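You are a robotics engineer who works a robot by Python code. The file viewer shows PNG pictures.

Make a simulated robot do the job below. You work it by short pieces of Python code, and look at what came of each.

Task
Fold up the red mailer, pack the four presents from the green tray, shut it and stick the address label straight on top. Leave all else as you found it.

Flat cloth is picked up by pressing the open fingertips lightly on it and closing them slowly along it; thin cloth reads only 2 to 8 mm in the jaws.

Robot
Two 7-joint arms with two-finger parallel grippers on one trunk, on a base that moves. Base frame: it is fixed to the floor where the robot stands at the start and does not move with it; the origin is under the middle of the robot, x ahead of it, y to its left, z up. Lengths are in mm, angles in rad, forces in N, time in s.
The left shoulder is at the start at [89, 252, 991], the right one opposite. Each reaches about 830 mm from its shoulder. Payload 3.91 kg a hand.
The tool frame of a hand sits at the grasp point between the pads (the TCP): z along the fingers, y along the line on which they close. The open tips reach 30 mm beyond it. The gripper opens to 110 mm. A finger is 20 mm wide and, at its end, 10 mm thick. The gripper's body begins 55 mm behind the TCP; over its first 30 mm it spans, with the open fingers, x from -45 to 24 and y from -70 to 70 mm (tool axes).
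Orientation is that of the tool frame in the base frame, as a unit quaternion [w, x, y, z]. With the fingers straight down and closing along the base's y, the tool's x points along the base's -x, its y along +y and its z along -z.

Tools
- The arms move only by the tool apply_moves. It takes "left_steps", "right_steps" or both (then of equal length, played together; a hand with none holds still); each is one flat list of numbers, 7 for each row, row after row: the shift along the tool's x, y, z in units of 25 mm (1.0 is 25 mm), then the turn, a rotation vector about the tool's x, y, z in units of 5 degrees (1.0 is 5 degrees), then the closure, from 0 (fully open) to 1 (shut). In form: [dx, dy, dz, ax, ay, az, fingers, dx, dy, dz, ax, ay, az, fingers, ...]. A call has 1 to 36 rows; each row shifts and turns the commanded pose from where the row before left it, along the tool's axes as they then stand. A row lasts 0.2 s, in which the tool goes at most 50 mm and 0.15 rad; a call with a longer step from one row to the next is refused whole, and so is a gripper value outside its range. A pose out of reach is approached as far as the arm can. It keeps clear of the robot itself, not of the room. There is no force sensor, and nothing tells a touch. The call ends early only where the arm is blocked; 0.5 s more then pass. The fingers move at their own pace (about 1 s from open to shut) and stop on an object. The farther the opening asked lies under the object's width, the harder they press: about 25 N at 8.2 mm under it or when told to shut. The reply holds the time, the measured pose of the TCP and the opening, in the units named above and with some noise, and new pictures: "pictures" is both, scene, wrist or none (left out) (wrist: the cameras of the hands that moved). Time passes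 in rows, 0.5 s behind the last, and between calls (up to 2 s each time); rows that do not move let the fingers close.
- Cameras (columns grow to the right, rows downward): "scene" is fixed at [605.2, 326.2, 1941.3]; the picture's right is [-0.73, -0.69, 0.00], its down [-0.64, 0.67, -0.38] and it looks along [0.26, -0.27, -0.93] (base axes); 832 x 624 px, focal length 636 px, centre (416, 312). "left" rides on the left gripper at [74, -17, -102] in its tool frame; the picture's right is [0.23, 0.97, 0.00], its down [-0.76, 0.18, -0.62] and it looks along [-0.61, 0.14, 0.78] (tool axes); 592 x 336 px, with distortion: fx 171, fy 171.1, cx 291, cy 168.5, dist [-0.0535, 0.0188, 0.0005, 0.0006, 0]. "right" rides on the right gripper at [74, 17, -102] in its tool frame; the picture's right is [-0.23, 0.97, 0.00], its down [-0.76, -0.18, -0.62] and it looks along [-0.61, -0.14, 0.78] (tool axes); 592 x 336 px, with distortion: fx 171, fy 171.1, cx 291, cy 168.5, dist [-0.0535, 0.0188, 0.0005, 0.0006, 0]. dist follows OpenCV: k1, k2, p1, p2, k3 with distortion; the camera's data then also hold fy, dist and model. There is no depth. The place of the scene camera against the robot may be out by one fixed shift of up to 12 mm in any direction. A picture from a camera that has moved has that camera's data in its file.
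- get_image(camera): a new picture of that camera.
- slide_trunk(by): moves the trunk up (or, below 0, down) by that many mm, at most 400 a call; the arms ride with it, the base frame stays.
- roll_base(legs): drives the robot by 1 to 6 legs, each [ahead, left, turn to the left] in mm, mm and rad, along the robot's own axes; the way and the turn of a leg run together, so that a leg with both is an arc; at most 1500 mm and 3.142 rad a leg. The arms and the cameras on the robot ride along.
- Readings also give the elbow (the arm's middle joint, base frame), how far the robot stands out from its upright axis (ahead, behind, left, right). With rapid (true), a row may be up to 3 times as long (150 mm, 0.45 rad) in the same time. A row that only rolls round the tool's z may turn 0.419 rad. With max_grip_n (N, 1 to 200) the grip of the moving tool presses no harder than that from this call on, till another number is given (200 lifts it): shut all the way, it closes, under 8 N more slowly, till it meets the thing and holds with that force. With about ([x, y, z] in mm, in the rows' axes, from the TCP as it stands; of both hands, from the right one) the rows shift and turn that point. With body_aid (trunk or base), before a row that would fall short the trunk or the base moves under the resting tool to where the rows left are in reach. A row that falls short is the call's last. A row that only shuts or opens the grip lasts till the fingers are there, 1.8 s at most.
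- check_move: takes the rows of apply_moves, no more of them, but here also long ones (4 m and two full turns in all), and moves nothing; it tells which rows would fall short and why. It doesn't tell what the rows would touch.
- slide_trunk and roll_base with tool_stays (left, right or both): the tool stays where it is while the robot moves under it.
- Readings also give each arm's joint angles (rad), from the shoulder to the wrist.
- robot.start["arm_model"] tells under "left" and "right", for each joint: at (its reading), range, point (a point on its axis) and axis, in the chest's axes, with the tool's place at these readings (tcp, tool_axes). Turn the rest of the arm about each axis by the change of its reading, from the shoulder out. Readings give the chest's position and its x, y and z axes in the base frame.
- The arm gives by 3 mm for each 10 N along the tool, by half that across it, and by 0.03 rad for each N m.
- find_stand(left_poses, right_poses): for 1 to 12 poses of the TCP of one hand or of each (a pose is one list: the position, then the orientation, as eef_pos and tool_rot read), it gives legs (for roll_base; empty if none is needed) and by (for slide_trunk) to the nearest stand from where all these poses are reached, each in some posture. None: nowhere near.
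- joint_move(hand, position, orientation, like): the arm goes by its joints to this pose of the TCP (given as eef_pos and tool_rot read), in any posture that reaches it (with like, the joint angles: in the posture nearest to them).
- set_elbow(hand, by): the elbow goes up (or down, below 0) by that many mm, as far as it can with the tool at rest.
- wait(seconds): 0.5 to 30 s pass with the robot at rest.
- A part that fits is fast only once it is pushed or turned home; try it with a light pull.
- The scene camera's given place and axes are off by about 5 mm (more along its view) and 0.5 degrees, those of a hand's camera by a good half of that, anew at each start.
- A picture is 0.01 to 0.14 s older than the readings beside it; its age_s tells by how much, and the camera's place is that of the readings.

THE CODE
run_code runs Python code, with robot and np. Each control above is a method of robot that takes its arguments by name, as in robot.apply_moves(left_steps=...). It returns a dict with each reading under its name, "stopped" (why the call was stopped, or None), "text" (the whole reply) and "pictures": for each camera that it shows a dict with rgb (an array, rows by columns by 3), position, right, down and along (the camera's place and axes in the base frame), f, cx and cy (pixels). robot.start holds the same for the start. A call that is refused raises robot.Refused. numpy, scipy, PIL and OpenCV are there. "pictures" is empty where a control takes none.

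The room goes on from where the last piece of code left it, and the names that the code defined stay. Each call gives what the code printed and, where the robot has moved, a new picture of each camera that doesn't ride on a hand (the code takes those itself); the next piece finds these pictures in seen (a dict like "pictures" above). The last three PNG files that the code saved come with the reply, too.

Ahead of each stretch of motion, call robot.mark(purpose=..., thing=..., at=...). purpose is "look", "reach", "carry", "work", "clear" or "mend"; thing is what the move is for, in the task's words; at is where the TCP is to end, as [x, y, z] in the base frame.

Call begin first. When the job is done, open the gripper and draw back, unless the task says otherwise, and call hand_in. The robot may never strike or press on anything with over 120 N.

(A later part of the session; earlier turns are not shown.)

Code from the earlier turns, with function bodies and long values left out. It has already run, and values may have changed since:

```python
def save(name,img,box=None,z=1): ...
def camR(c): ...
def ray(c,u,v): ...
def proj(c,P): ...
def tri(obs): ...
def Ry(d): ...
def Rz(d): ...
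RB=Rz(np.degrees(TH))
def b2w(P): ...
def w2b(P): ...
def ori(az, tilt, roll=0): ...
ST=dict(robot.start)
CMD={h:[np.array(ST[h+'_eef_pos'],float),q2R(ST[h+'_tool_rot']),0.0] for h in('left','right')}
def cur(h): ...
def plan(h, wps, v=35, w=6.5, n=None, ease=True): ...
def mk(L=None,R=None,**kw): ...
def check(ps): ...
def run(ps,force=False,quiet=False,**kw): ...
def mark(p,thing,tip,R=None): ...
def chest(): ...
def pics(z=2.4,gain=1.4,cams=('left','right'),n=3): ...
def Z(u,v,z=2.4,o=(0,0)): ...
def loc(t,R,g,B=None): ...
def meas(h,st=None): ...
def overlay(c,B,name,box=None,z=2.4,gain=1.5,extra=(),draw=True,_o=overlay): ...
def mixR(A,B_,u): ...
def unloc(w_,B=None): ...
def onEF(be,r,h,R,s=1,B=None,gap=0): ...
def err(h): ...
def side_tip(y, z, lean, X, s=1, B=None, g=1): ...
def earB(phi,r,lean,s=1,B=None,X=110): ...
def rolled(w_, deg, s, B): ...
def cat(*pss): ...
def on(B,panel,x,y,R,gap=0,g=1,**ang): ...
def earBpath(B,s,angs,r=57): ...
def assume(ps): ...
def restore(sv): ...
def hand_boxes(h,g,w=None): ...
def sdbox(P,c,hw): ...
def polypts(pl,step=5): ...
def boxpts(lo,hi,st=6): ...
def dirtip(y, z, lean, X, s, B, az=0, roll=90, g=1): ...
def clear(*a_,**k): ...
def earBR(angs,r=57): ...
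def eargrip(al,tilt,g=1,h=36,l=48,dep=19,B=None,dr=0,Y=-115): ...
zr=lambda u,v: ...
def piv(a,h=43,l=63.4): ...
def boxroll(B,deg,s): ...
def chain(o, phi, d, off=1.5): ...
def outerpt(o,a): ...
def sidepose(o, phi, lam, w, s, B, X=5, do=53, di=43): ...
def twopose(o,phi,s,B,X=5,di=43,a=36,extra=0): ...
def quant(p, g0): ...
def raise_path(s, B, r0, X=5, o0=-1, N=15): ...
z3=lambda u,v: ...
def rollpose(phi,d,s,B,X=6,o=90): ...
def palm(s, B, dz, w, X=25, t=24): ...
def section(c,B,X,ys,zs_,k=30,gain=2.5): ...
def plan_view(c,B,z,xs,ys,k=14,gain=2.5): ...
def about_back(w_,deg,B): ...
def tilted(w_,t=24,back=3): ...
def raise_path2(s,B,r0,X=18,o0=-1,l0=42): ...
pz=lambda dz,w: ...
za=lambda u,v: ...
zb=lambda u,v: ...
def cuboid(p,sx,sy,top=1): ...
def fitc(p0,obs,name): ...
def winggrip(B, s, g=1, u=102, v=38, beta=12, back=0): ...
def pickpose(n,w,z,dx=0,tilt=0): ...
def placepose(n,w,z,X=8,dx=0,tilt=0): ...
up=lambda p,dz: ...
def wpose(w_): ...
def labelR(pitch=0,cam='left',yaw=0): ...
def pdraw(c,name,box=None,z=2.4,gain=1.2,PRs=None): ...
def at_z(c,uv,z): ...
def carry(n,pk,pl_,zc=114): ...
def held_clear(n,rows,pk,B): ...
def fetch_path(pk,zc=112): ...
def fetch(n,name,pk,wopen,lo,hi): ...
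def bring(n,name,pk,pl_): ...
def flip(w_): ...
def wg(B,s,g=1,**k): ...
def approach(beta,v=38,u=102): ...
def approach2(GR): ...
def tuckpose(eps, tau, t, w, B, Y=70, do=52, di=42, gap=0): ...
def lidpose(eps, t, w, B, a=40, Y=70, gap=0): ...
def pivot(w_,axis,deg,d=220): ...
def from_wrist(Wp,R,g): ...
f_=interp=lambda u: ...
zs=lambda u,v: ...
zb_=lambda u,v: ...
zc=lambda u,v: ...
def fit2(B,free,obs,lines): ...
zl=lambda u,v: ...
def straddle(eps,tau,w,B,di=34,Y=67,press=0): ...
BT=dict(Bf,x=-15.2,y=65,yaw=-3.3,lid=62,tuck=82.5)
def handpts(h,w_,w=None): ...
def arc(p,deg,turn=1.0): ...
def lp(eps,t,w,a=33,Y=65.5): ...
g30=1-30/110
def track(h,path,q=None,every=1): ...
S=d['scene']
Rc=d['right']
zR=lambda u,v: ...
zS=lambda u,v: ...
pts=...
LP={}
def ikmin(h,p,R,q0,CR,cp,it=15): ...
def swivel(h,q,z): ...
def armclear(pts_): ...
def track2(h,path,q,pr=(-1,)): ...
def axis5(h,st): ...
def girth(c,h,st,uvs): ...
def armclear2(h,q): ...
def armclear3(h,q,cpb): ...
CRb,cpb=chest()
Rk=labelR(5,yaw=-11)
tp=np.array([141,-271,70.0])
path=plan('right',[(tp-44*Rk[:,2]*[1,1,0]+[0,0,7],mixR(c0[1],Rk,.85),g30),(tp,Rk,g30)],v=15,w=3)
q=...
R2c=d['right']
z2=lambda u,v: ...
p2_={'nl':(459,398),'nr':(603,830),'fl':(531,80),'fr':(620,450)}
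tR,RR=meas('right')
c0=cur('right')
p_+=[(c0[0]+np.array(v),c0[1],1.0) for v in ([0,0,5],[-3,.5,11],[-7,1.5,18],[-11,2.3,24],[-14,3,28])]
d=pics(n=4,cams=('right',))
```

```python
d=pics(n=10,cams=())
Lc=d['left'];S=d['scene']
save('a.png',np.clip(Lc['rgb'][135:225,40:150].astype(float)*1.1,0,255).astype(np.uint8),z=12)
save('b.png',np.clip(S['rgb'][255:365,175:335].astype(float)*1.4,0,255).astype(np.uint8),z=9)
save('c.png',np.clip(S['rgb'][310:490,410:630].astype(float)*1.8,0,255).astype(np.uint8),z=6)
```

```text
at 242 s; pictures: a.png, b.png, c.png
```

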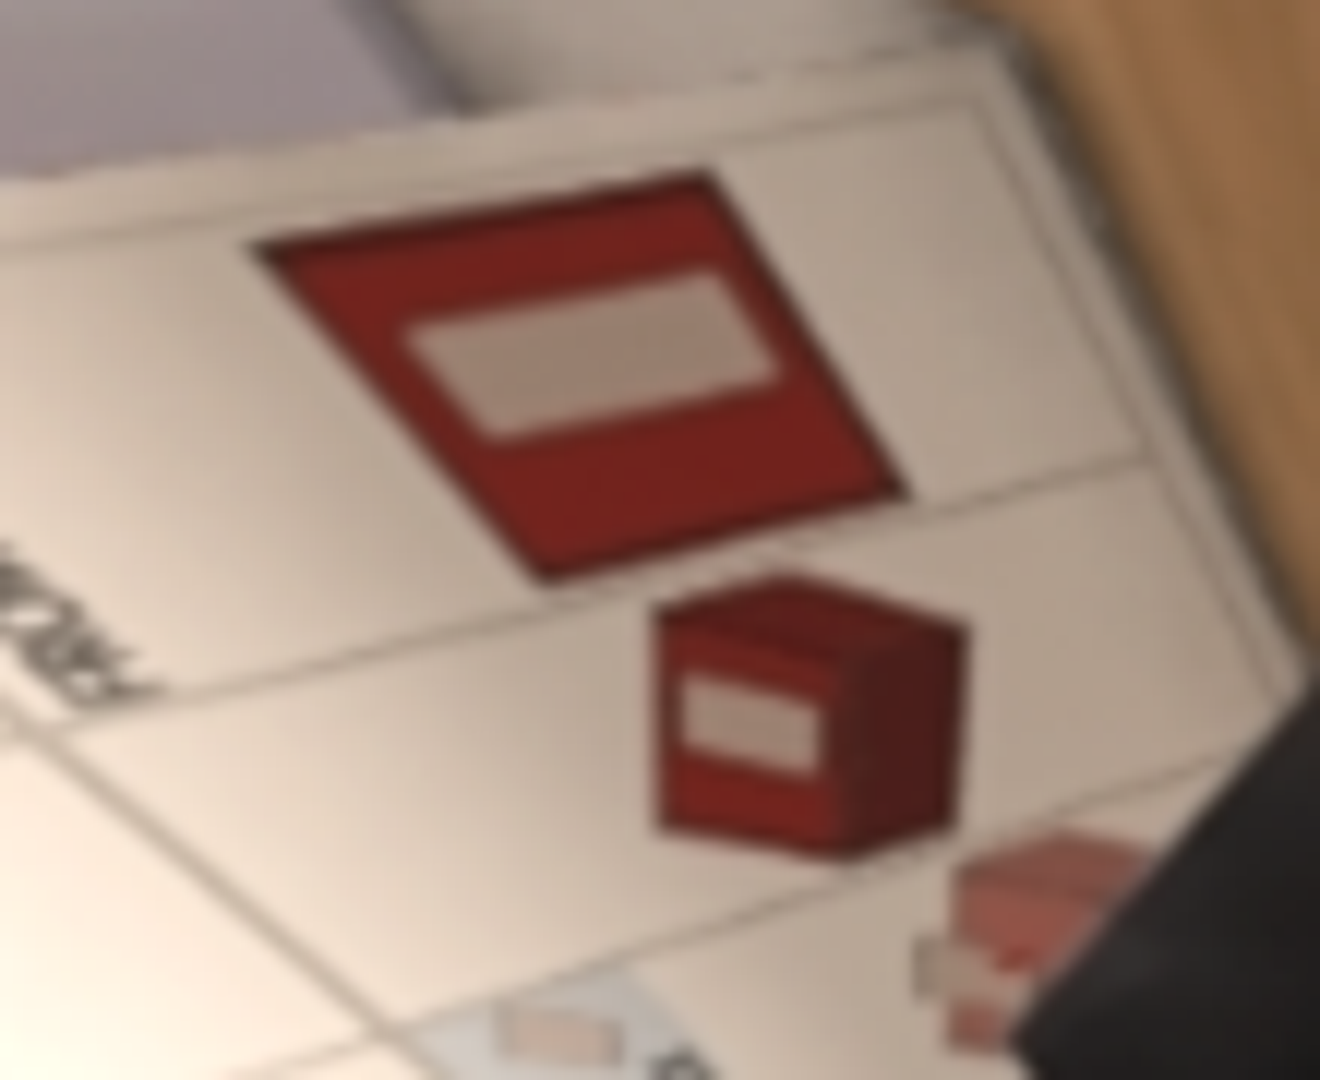

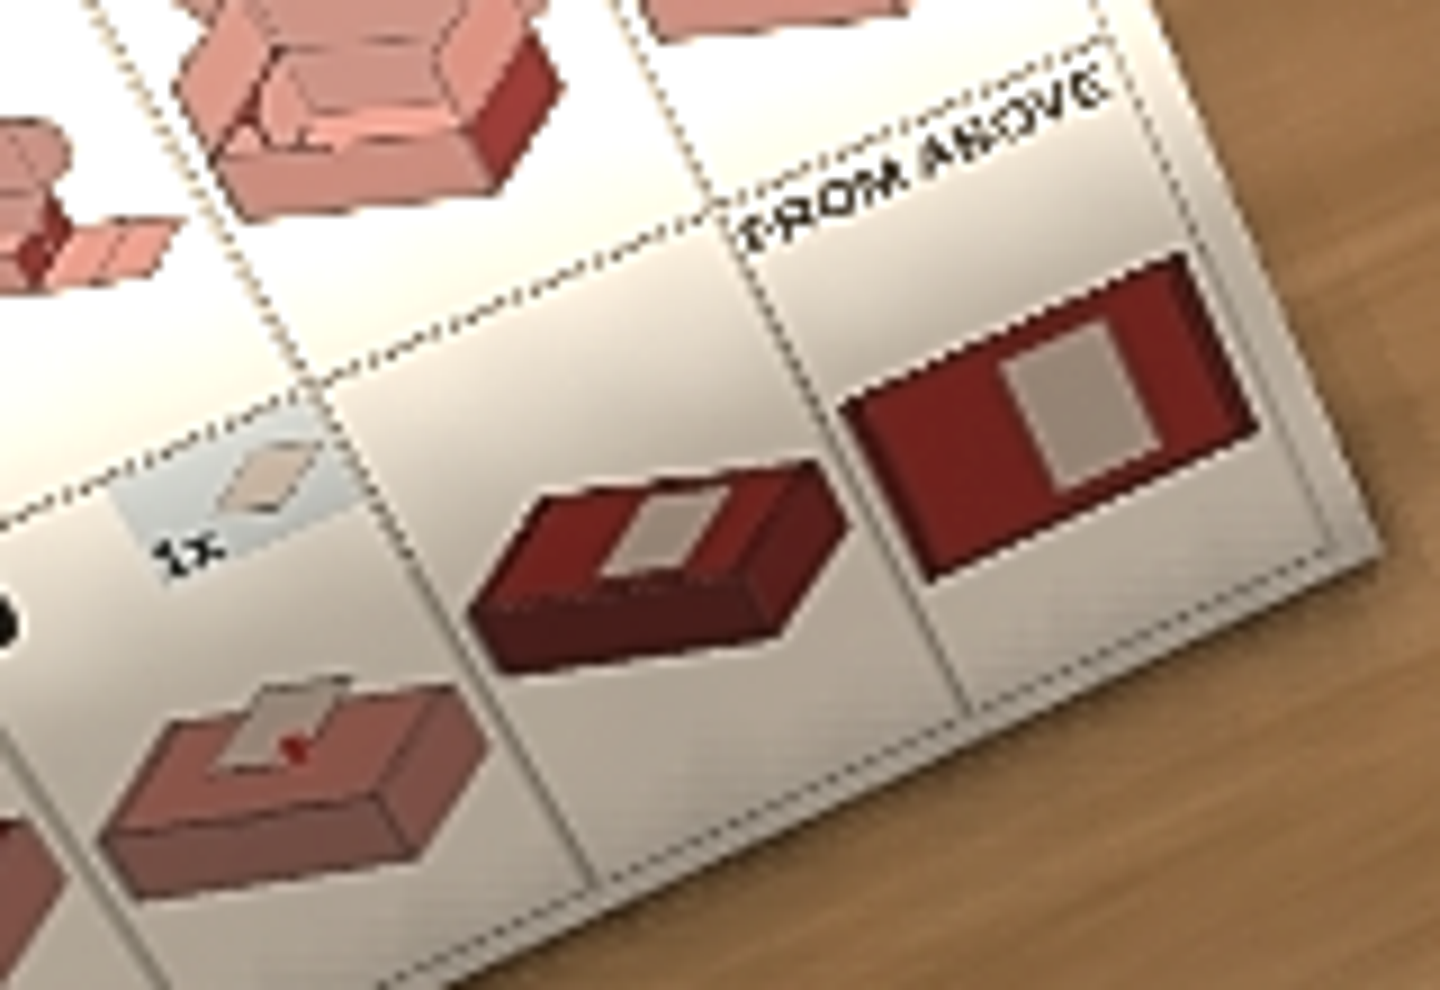

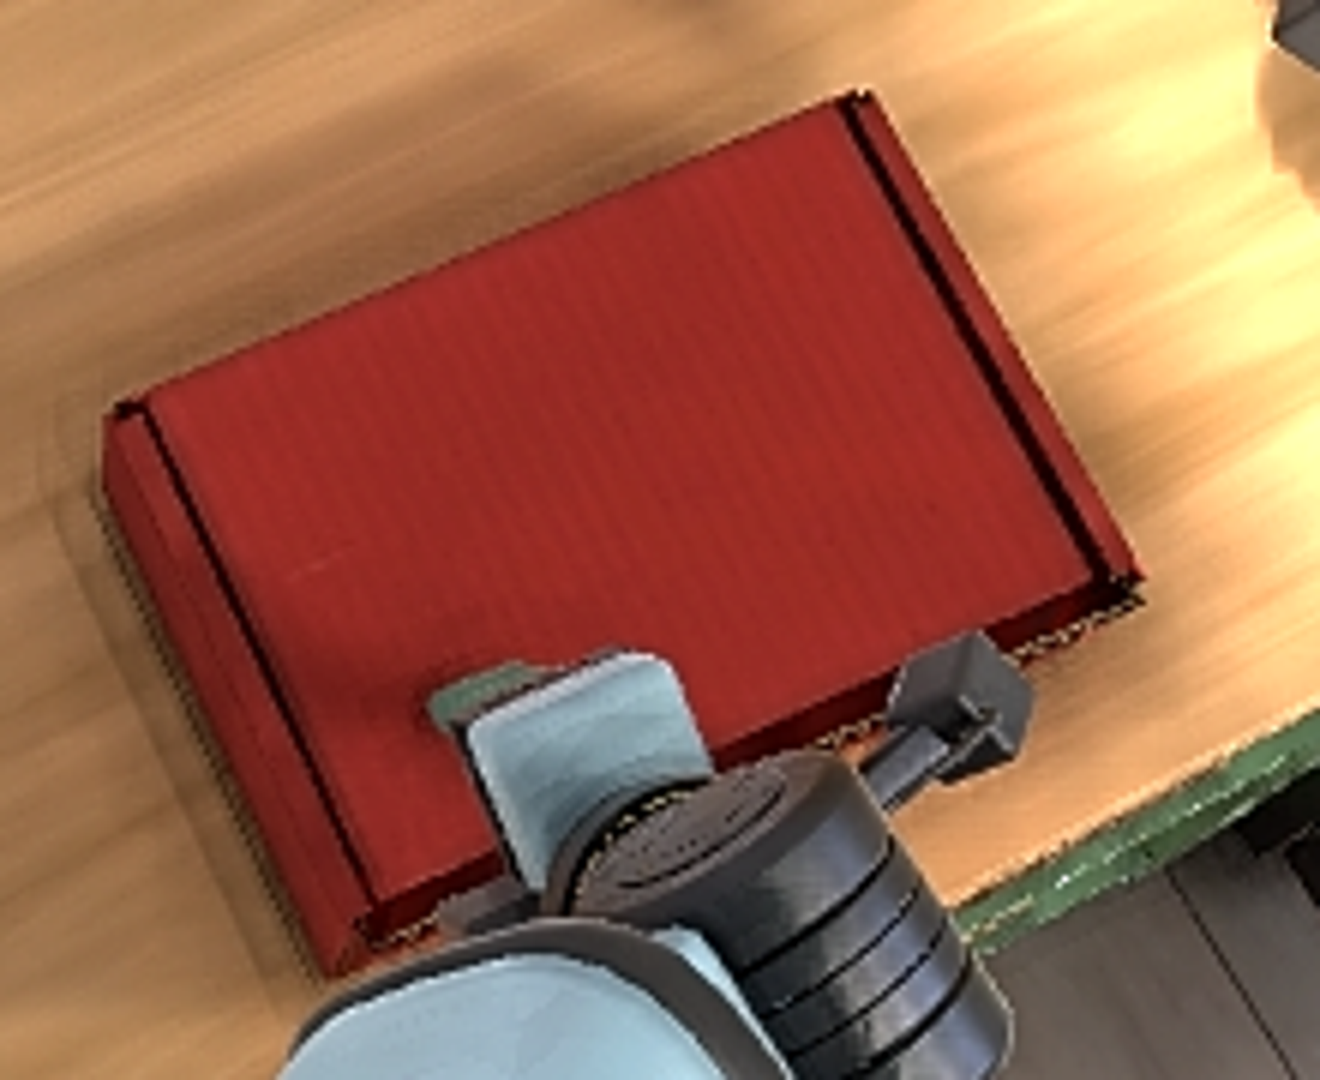

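```python
import cv2
def undist(c,uv):
    o,dv=ray(c,*uv);q=camR(c).T@dv;return q[:2]/q[2]
def place(c,zf,box,lab):
    Hm=cv2.getPerspectiveTransform(np.float32([undist(c,zf(*p))*1000 for p in box]),np.float32([(77.5,119.5),(77.5,-119.5),(-77.5,-119.5),(-77.5,119.5)]))
    P=cv2.perspectiveTransform(np.float32([[undist(c,zf(*p))*1000 for p in lab]]),Hm)[0];print(P.round(1).tolist(),P.mean(0).round(1))
place(Lc,lambda u,v:Z(u,v,12,(40,135)),[(543,588),(240,246),(712,168),(915,497)],[(492,443),(397,328),(718,265),(788,378)])
place(S,lambda u,v:Z(u,v,9,(175,255)),[(835,408),(1183,250),(1262,428),(930,585)],[(1000,364),(1106,316),(1164,446),(1060,494)])
zc6=lambda u,v:Z(u,v,6,(410,310))
C4=[at_z(S,zc6(*p),z) for p,z in (((146,397),81.5),((838,101),81.5),((1088,577),79.5),((386,902),79.5))]
print(np.round(C4,1),np.mean(C4,0).round(1))
for a,b_ in ((0,1),(3,2)): v=C4[a]-C4[b_];print('yaw',round(np.degrees(np.arctan2(-v[0],v[1])),2),np.linalg.norm(v).round(1))
for a,b_ in ((0,3),(1,2)): v=C4[a]-C4[b_];print('yaw',round(np.degrees(np.arctan2(v[1],v[0])),2),np.linalg.norm(v).round(1))
# label in the hand, from the scene camera
tR,RR=meas('right');z8=lambda u,v:Z(u,v,8,(550,165))
def on_pad(c,uv,tR,RR):
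    o,dv=ray(c,*uv);o=RR.T@(w2b(o)-tR);dv=RR.T@(RB.T@dv);return o-dv*o[1]/dv[1]
Q=[on_pad(S,z8(*p),tR,RR) for p in ((590,703),(886,580),(512,604),(800,465),(678,566),(765,550))];print(np.round(Q,1))
print([at_z(S,z8(*p),75).round(1) for p in ((300,383),(586,258))])
```

```text
[[55.5, 18.0], [55.0, -60.79999923706055], [-58.79999923706055, -62.400001525878906], [-57.79999923706055, 17.100000381469727]] [ -1.5 -22. ]
[[56.20000076293945, 16.5], [55.900001525878906, -57.0], [-56.599998474121094, -55.400001525878906], [-55.900001525878906, 19.100000381469727]] [ -0.1 -19.2]
[[ 67.9 166.5  81.5]
 [ 55.2 -49.3  81.5]
 [-93.3 -37.3  79.5]
 [-82.3 174.4  79.5]] [-13.1  63.6  80.5]
yaw -3.35 216.2
yaw -2.96 212.0
yaw -2.98 150.5
yaw -4.61 149.0
[[ 35.9   0.  -23.4]
 [-39.7  -0.  -12.4]
 [ 41.5  -0.    5.4]
 [-35.   -0.   21.3]
 [  2.4   0.    4.2]
 [-17.7   0.    2.5]]
[array([ 217.8, -233.3,   75. ]), array([ 215.6, -311.2,   75. ])]
at 242 s; pictures: none, as the robot has not moved
```

```python
BX=dict(BT,x=-16.5,y=64,yaw=-3.3,lid=91.5,tuck=88,F=85.6)
LN=np.array([-1.9,0,-17.]);LA=9.7
def labpose(N,p,g=1.0,dz=-2.5,yaw=0):
    Rh=Rz(yaw)@Ry(p)@labelR(0,yaw=-LA);return loc(np.array(N,float)-Rh@LN+[0,0,dz],Rh,g,BX)
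def dab(X,Y,z,t=22,g=1.0): return loc((X,Y,z-2.3),ori(0,t,90),g,BX)
cR=cur('right');cL=cur('left')
hovR=labpose((-47,-20,168),4)
wR=[(cR[0]+[-14,8,42],cR[1],1),(np.array([55,-150,168.]),mixR(cR[1],hovR[1],.5),1),hovR]
hovL=dab(32,52,175)
wL=[(cL[0]+[0,0,42],cL[1],cL[2]),(cL[0]+[30,0,80],cL[1],.6),hovL]
ps=mk(L=wL,R=wR,v=30,w=6);ps['left']=quant(ps['left'],cL[2])
print(len(ps['left']),check(ps))
fin=labpose((-55,-20,98),8)
print(check(cat(ps,{'left':[dab(36,20,140),dab(38,-20,82)],'right':[labpose((-52,-20,130),6),fin]})))
def hh(pl,pr):
    from scipy.spatial import cKDTree
    return cKDTree(handpts('left',pl)).query(handpts('right',pr))[0].min().round()
print([hh(a,b_) for a,b_ in zip(ps['left'],ps['right'])],hh(dab(38,-20,82),fin),hh(dab(0,-20,82),fin))
print([clear('left',p,BX,lim=5) for p in ps['left'][:8]]);print(clear('right',fin,BX,lim=12))
q=np.array(ST['right_joint angles']);CRb,cpb=chest()
for t,R,g in ps['right']+[fin]: q,e,pp_=ikmin('right',t-30*R[:,2],R,q,CRb,cpb)
print(q.round(2),armclear3('right',q,cpb))
```

```text
16 every row is in reach
every row is in reach
[np.float64(189.0), np.float64(179.0), np.float64(164.0), np.float64(140.0), np.float64(112.0), np.float64(84.0), np.float64(64.0), np.float64(51.0), np.float64(50.0), np.float64(56.0), np.float64(33.0), np.float64(14.0), np.float64(15.0), np.float64(35.0), np.float64(31.0), np.float64(33.0)] 21.0 3.0
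[[('tip-', 'lid', 4.6)], [], [], [], [], [], [], []]
[('fin-', 'F', 2.8), ('tip-', 'lid', 2.6), ('fin-', 'lid', 1.5), ('tip-', 'tuck', 7.7), ('fin-', 'tuck', 2.3)]
[ 0.48 -0.26 -0.69  1.53 -1.3  -1.02  2.7 ] ({'stove': 316, 'handle': 265, 'table': 121}, array([-496., -106.,   69.]), 504)
at 242 s; pictures: scene
```

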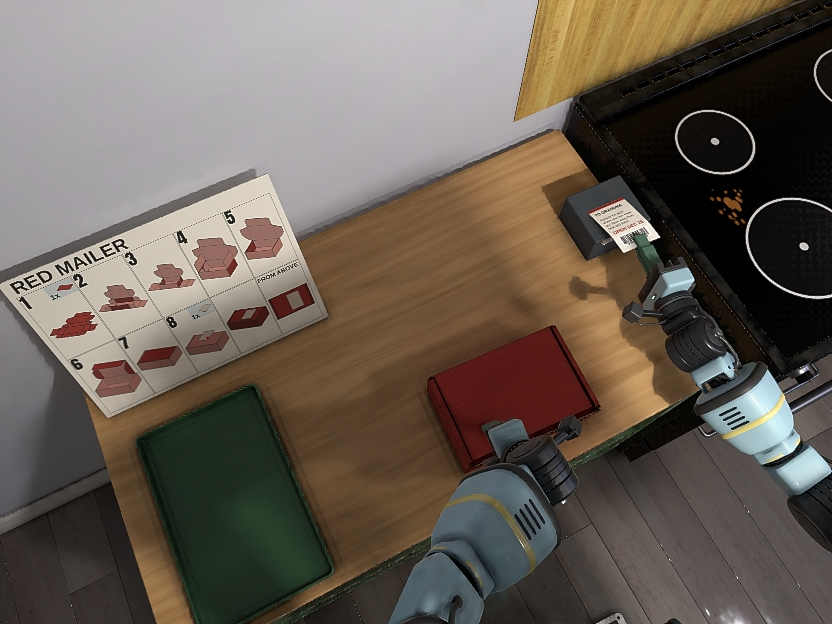

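```python
hovL=dab(40,56,178)
wL=[(cL[0]+[0,0,42],cL[1],cL[2]),(cL[0]+[32,0,80],cL[1],.6),hovL]
pL=quant(plan('left',wL,n=9),cL[2]);pR=plan('right',wR,n=16)
ps={'left':pL+[pL[-1]]*7,'right':pR}
print([float(hh(a,b_)) for a,b_ in zip(ps['left'],ps['right'])],[round(p[2],2) for p in pL])
mark('carry','address label',hovR[0],hovR[1])
run(ps)
d=pics(n=5)
save('c.png',np.clip(d['scene']['rgb'][310:490,410:630].astype(float)*1.4,0,255).astype(np.uint8),z=6)
```

```text
[191.0, 182.0, 168.0, 144.0, 119.0, 93.0, 82.0, 78.0, 74.0, 54.0, 37.0, 34.0, 45.0, 50.0, 43.0, 43.0] [0.31, 0.31, 0.41, 0.54, 0.66, 0.76, 0.87, 0.95, 1.0]
left tip [ 25.2 117.4 178.8] err [-1.6 -0.2  3. ] rot [ 0.2 -0.4 -0.3] open 0.1 q [2.135, 0.213, -2.033, 1.25, -1.503, 1.059, -0.595] elb [-266.  339.  456.]
right tip [-47.2  43.8 167. ] err [ 0.4 -0.7  2.6] rot [ 0.4 -0.3 -0.4] open 0.0 q [0.658, -0.168, -0.829, 1.635, -1.136, -1.222, 2.642] elb [-442. -131.   77.]
t 245.3 stopped None
at 245 s; pictures: scene, a.png, b.png, c.png
```

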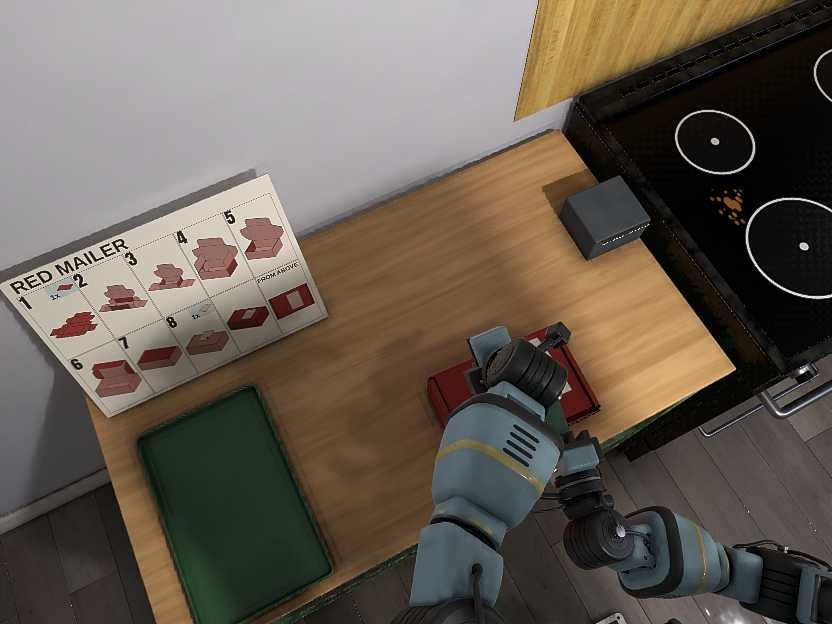

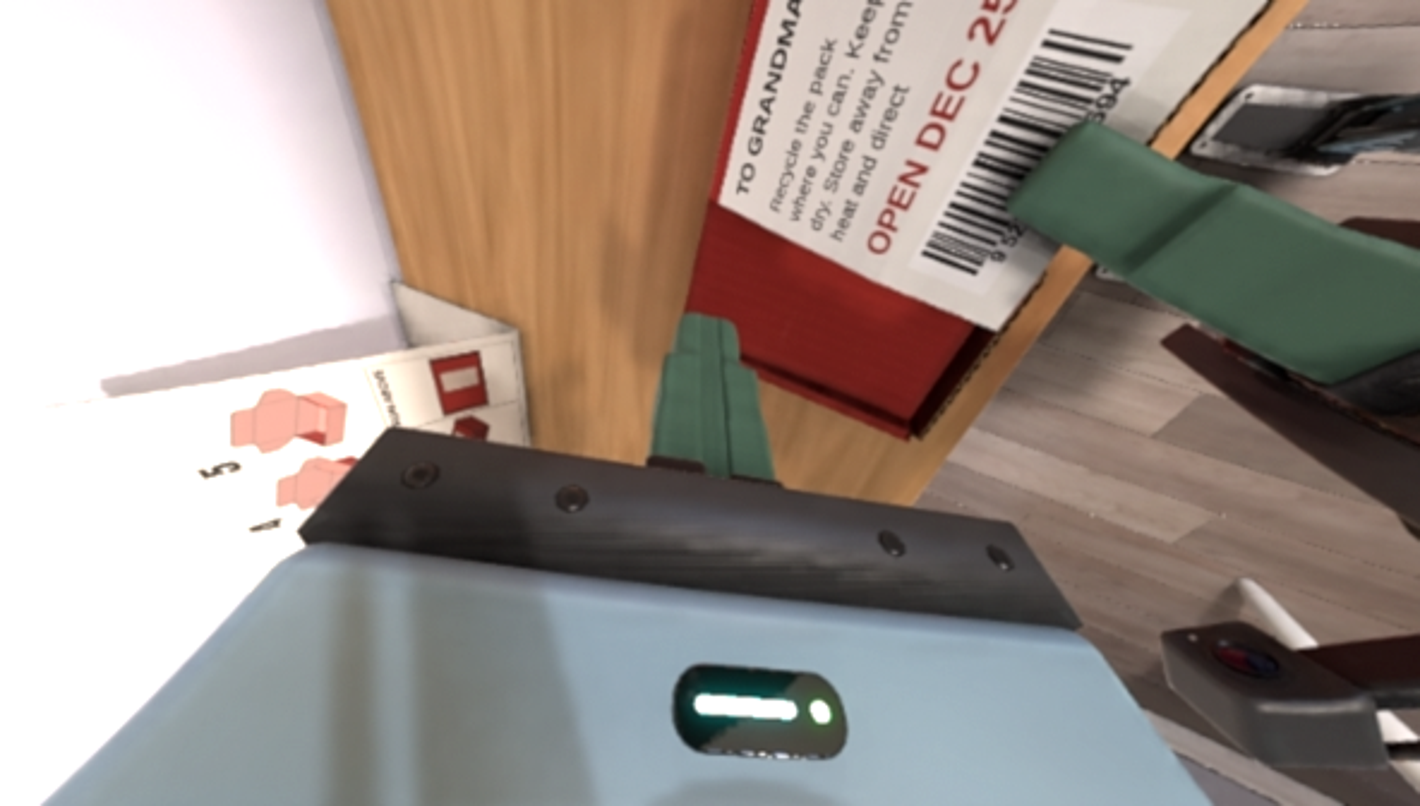

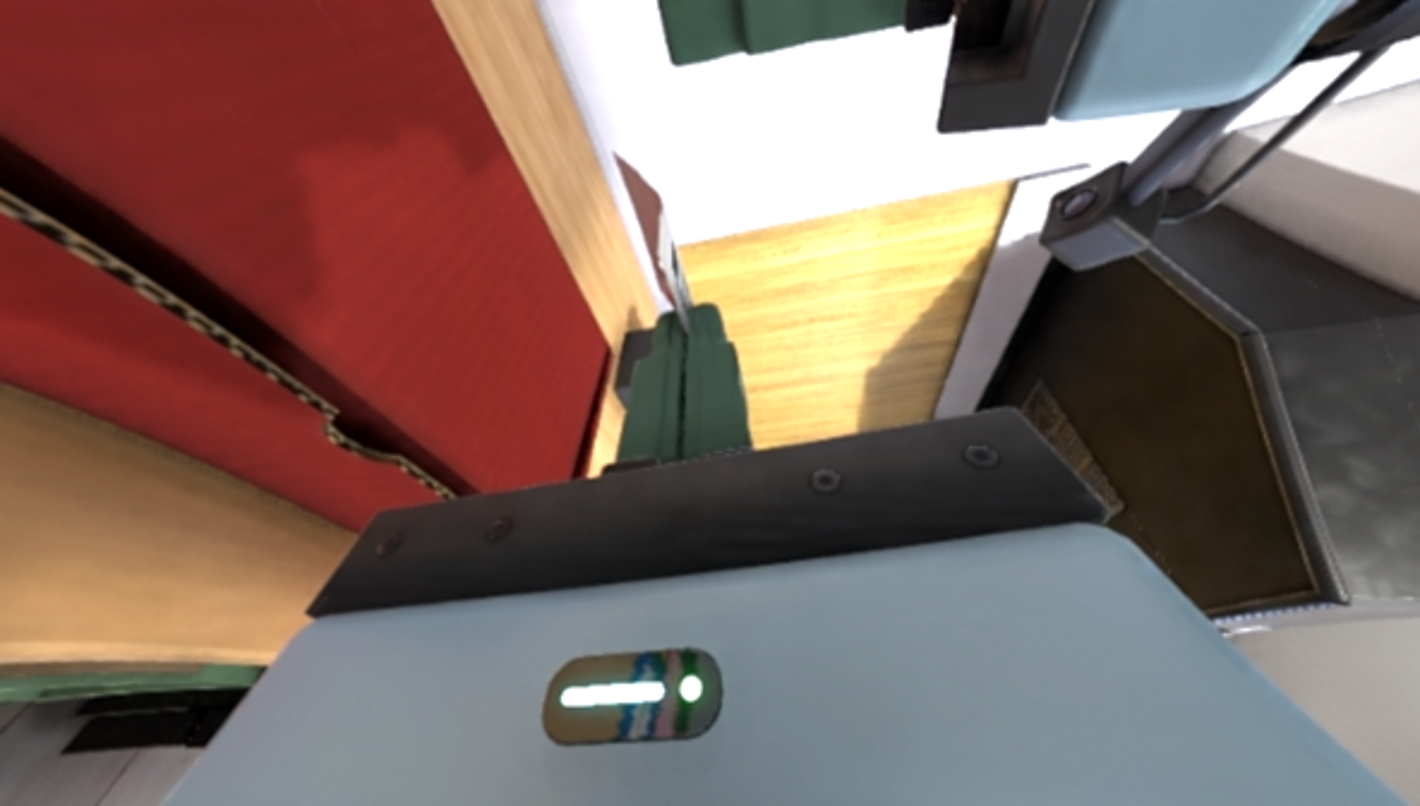

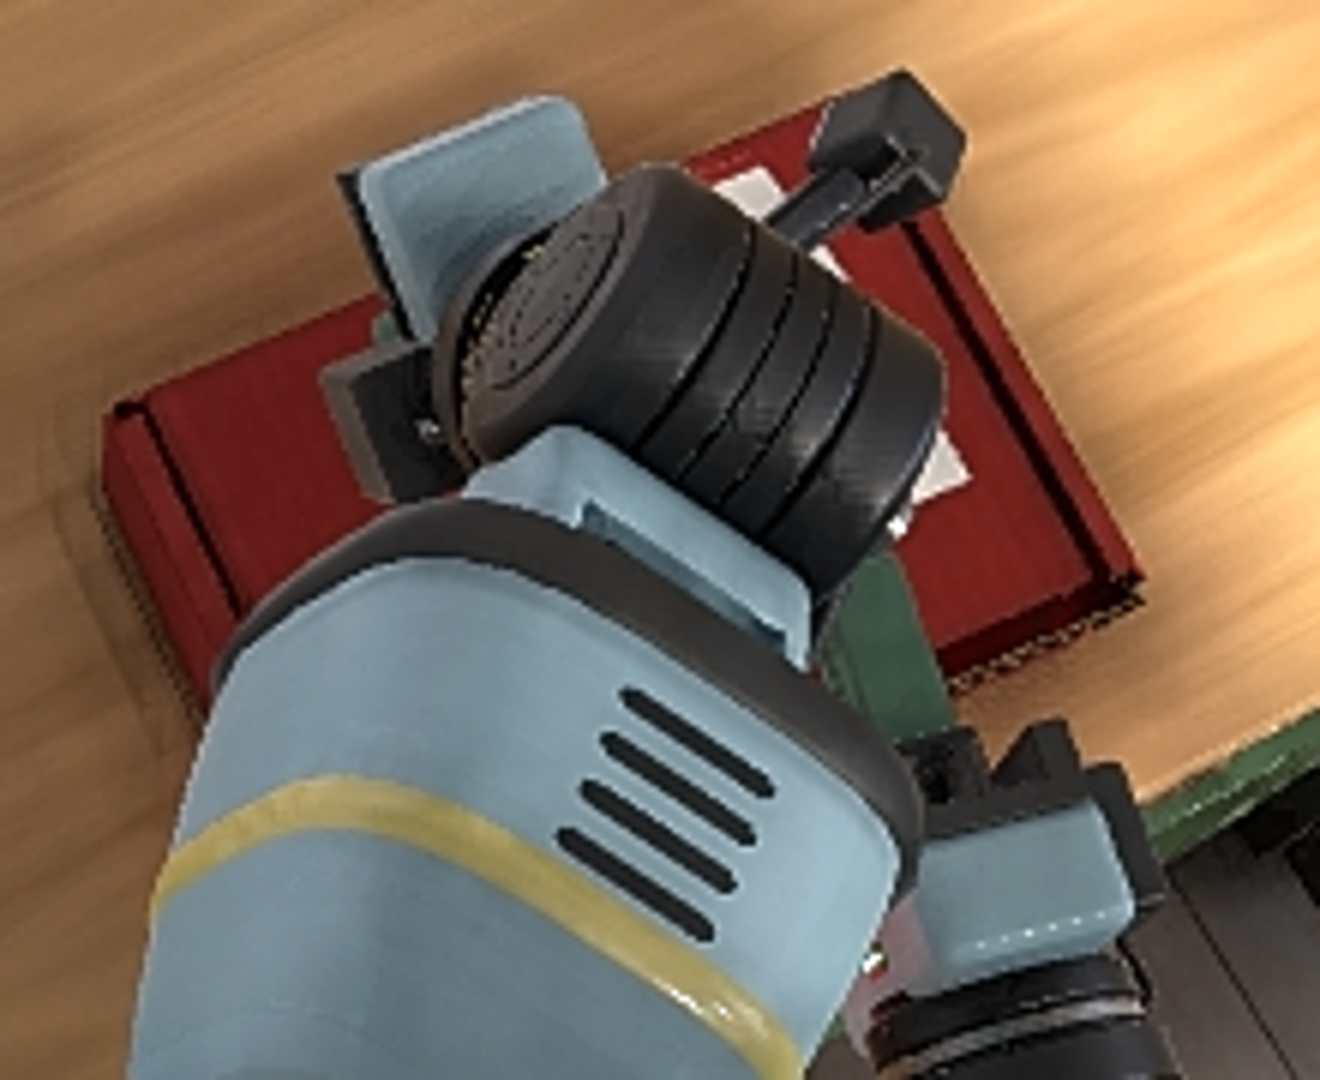

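```python
Lc=d['left'];Rc=d['right'];S=d['scene']
overlay(Lc,BX,'a.png',(270,0,560,200),5,1.3)
overlay(Rc,BX,'b.png',(0,0,320,230),4.5,1.3)
save('c.png',np.clip(Rc['rgb'][50:150,230:320].astype(float)*1.1,0,255).astype(np.uint8),z=10)
```

```text
at 245 s; pictures: a.png, b.png, c.png
```

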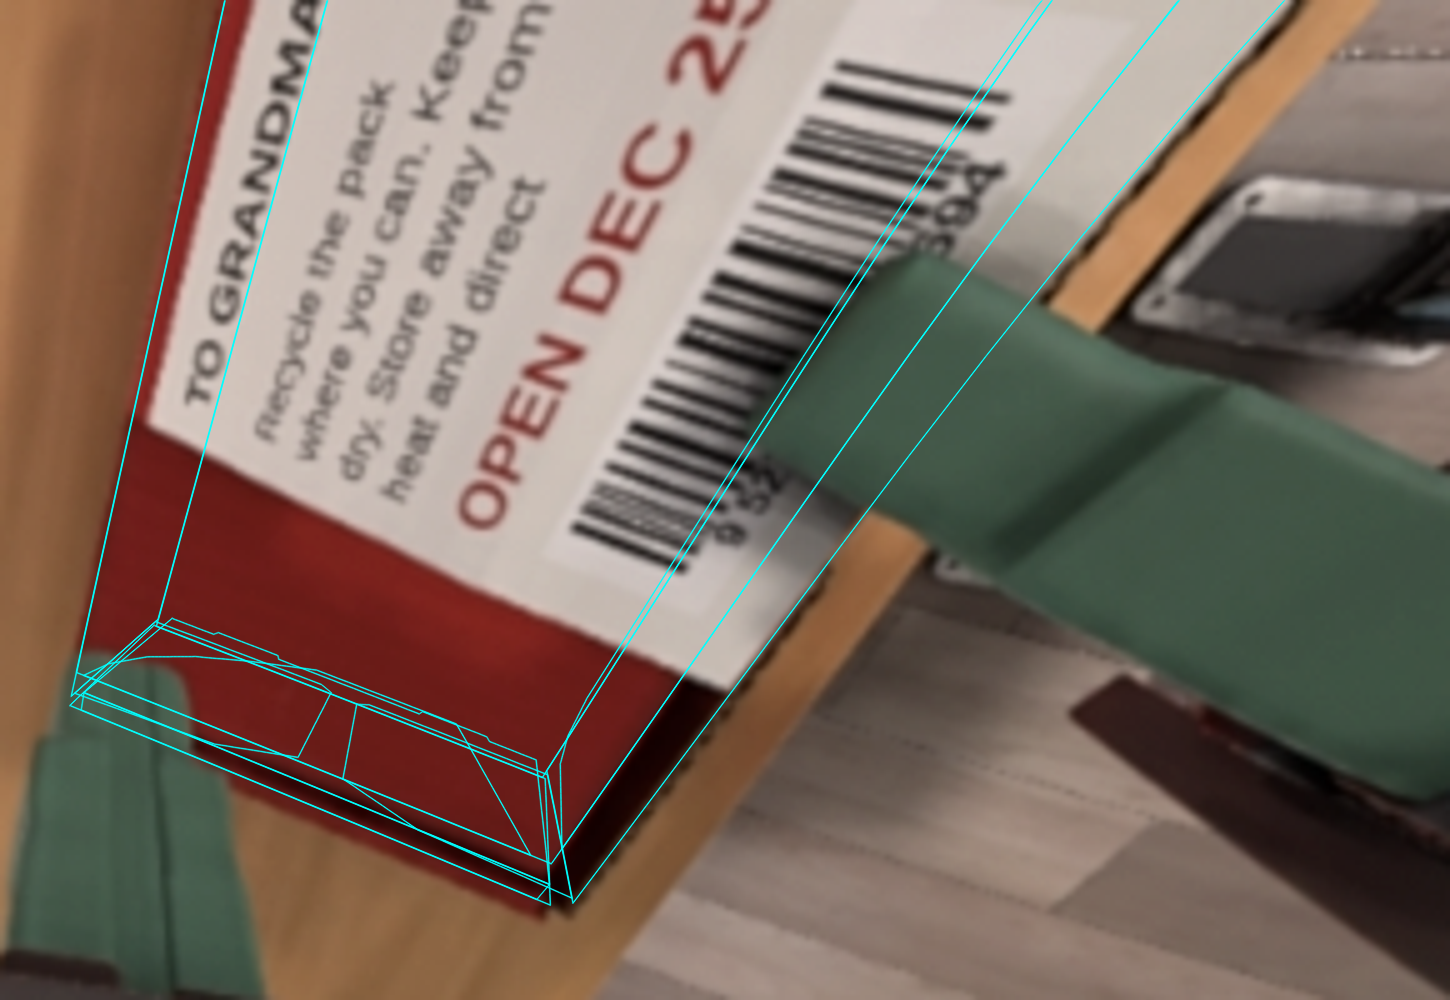

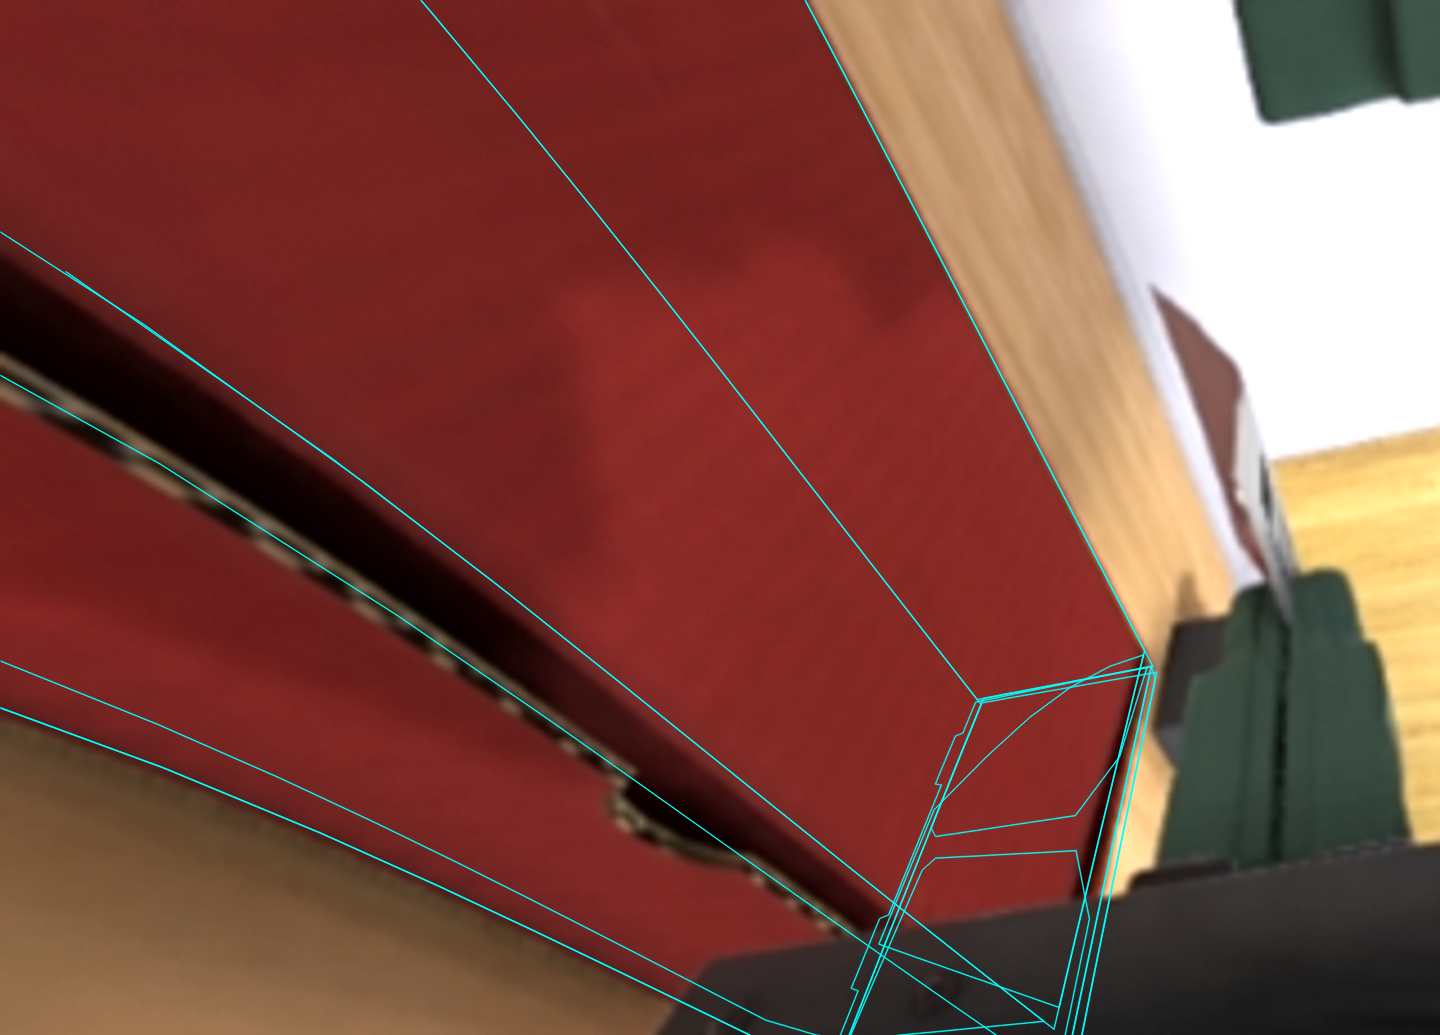

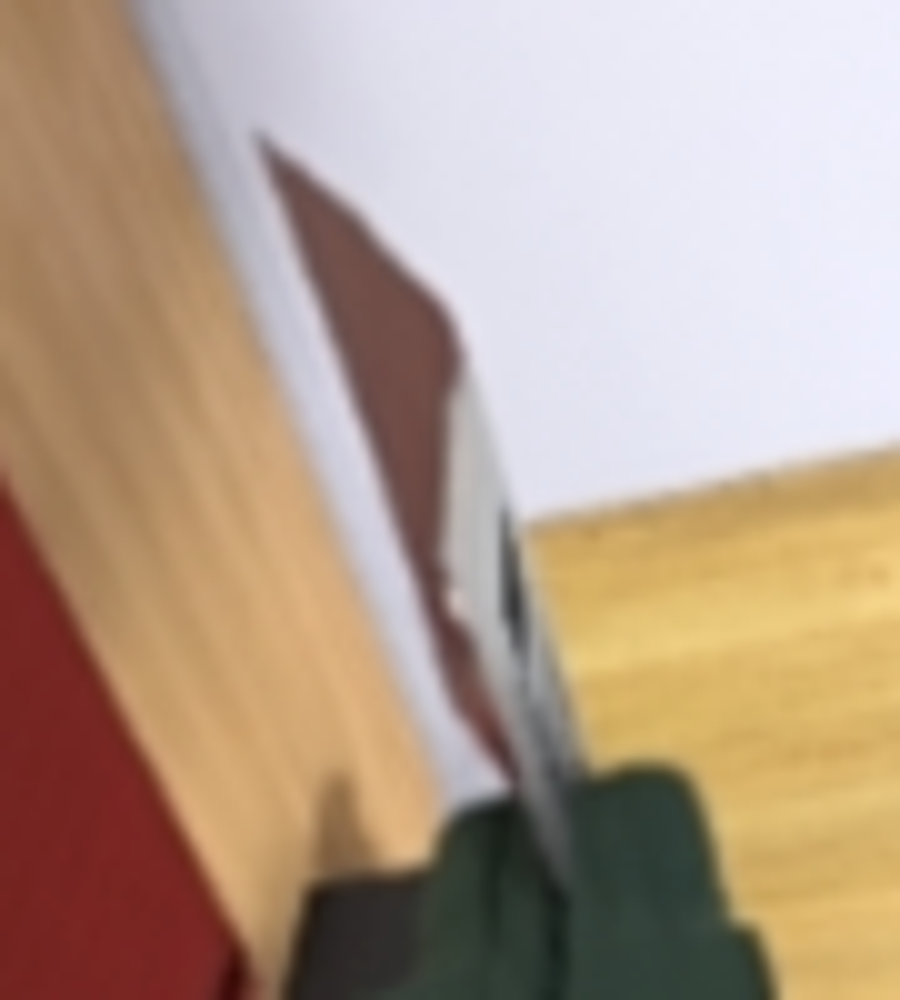

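```python
za5=lambda u,v:Z(u,v,5,(270,0));zc10=lambda u,v:Z(u,v,10,(230,50));zb45=lambda u,v:Z(u,v,4.5,(0,0))
def L_(P,B=None): return unloc((np.array(P),np.eye(3),0),B or BX)[0]
for n,obs in {'fl':[(Lc,*za5(127,418)),(Rc,*zc10(253,127))],'nl':[(Lc,*za5(728,694)),(Rc,*zc10(443,590))],'fr':[(S,*zc6(750,143)),(Rc,*zc10(455,705))],'kink':[(Lc,*za5(478,588)),(Rc,*zc10(460,345))]}.items():
    P,e=tri(obs);print(n,L_(w2b(P)).round(1),e.round(1))
tR,RR=meas('right')
def padL(c,uv): return L_(tR+RR@on_pad(c,uv,tR,RR)).round(1)
print('near edge',padL(Lc,za5(728,694)),padL(Lc,za5(868,510)),padL(Lc,za5(1045,295)),padL(Lc,za5(1295,3)),padL(S,zc6(972,478)))
print('left edge',padL(Lc,za5(600,640)),padL(Lc,za5(478,588)))
print('barcode top',padL(Lc,za5(572,527)),padL(Lc,za5(838,63)),'barcode bottom',padL(Lc,za5(685,572)),padL(Lc,za5(1010,98)))
# box edges from the right camera and left camera
print('back edge R',[L_(at_z(Rc,zb45(*p),81.3)).round(1) for p in ((812,0),(965,300),(1143,650))])
print('crease R',[L_(at_z(Rc,zb45(*p),79.5)).round(1) for p in ((0,255),(400,525),(880,910))])
print('front R',[L_(at_z(Rc,zb45(*p),80)).round(1) for p in ((0,378),(400,620),(830,928))])
print('L',[L_(at_z(Lc,za5(*p),80)).round(1) for p in ((548,920),(225,783),(562,912),(830,572),(557,858),(685,678),(75,650),(135,400))])
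```

```text
fl [ 59.4  19.4 136. ] [0.5 0.5]
nl [-49.7  20.6 167.3] [0.9 0.9]
fr [ 63.9 -61.3 134.3] [1.5 1.5]
kink [-11.3  19.5 165.1] [0.7 0.7]
near edge [-48.8  21.  168.7] [-49.1  -5.7 168.4] [-50.  -29.  168.3] [-50.1 -49.6 168.1] [-47.3 -60.5 167.9]
left edge [-29.9  20.5 167.4] [-11.   19.8 166.2]
barcode top [-18.8   7.5 166.6] [-19.8 -42.9 166.2] barcode bottom [-34.8   8.  167.6] [-35.8 -42.5 167.3]
back edge R [array([77.8, 82.2, 81.3]), array([76.5, 22.4, 81.3]), array([  74. , -103.3,   81.3])]
crease R [array([-73.6,  75.1,  79.5]), array([-73.1,  50.3,  79.5]), array([-74.6, -35.9,  79.5])]
front R [array([-82.7,  69.1,  80. ]), array([-82.4,  44. ,  80. ]), array([-83.5, -26.4,  80. ])]
L [array([-79.1, 123.3,  80. ]), array([ 22.8, 122.8,  80. ]), array([-81. , 118.9,  80. ]), array([-83.4,  14.9,  80. ]), array([-71.1, 103.5,  80. ]), array([-71.3,  46.1,  80. ]), array([79.4, 99.6, 80. ]), array([77.8, 27.6, 80. ])]
at 245 s; pictures: none, as the robot has not moved
```

```python
wR=[labpose((-49.5,-20,117),6,yaw=.3),labpose((-52.5,-20,104),7.3,yaw=.3),labpose((-53.5,-20,98),8,yaw=.3)]
p1=plan('right',wR[:1],n=4);sv=dict((h,list(CMD[h])) for h in CMD);assume({'right':p1});p2=plan('right',wR[1:],n=4);restore(sv)
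p1=plan('right',wR,n=1) if False else p1
# one flowing descent: quick at first, slow once the far edge is near the lid
zs_=[158,143,129,118,110,104,100,98]
pR=[labpose((np.interp(z,[98,104,117,168],[-53.5,-52.5,-49.5,-47]),-20,z),np.interp(z,[98,117,168],[8,6,4]),yaw=np.interp(z,[117,168],[.3,0])) for z in zs_]
pL=plan('left',[dab(41,8,142),dab(41,-18,106)],n=8)
ps={'left':pL,'right':pR};print([float(hh(a,b_)) for a,b_ in zip(pL,pR)])
mark('carry','address label',pR[-1][0],pR[-1][1])
run(ps)
d=pics(n=5)
save('c.png',np.clip(d['scene']['rgb'][310:490,410:630].astype(float)*1.4,0,255).astype(np.uint8),z=6)
```

```text
[43.0, 45.0, 47.0, 47.0, 47.0, 44.0, 42.0, 42.0]
left tip [ 22.3  42.6 105.9] err [-1.3 -1.2  2.2] rot [ 0.4 -0.3 -0.3] open 0.1 q [1.984, 0.003, -2.056, 1.066, -1.564, 1.005, -0.515] elb [-252.  272.  401.]
right tip [-54.9  46.1  96.5] err [-0.7  0.9  3.3] rot [ 0.2 -0.2 -0.2] open 0.0 q [0.6, -0.147, -0.843, 1.532, -1.147, -1.185, 2.758] elb [-458. -141.   68.]
t 247.3 stopped None
at 247 s; pictures: scene, a.png, b.png, c.png
```

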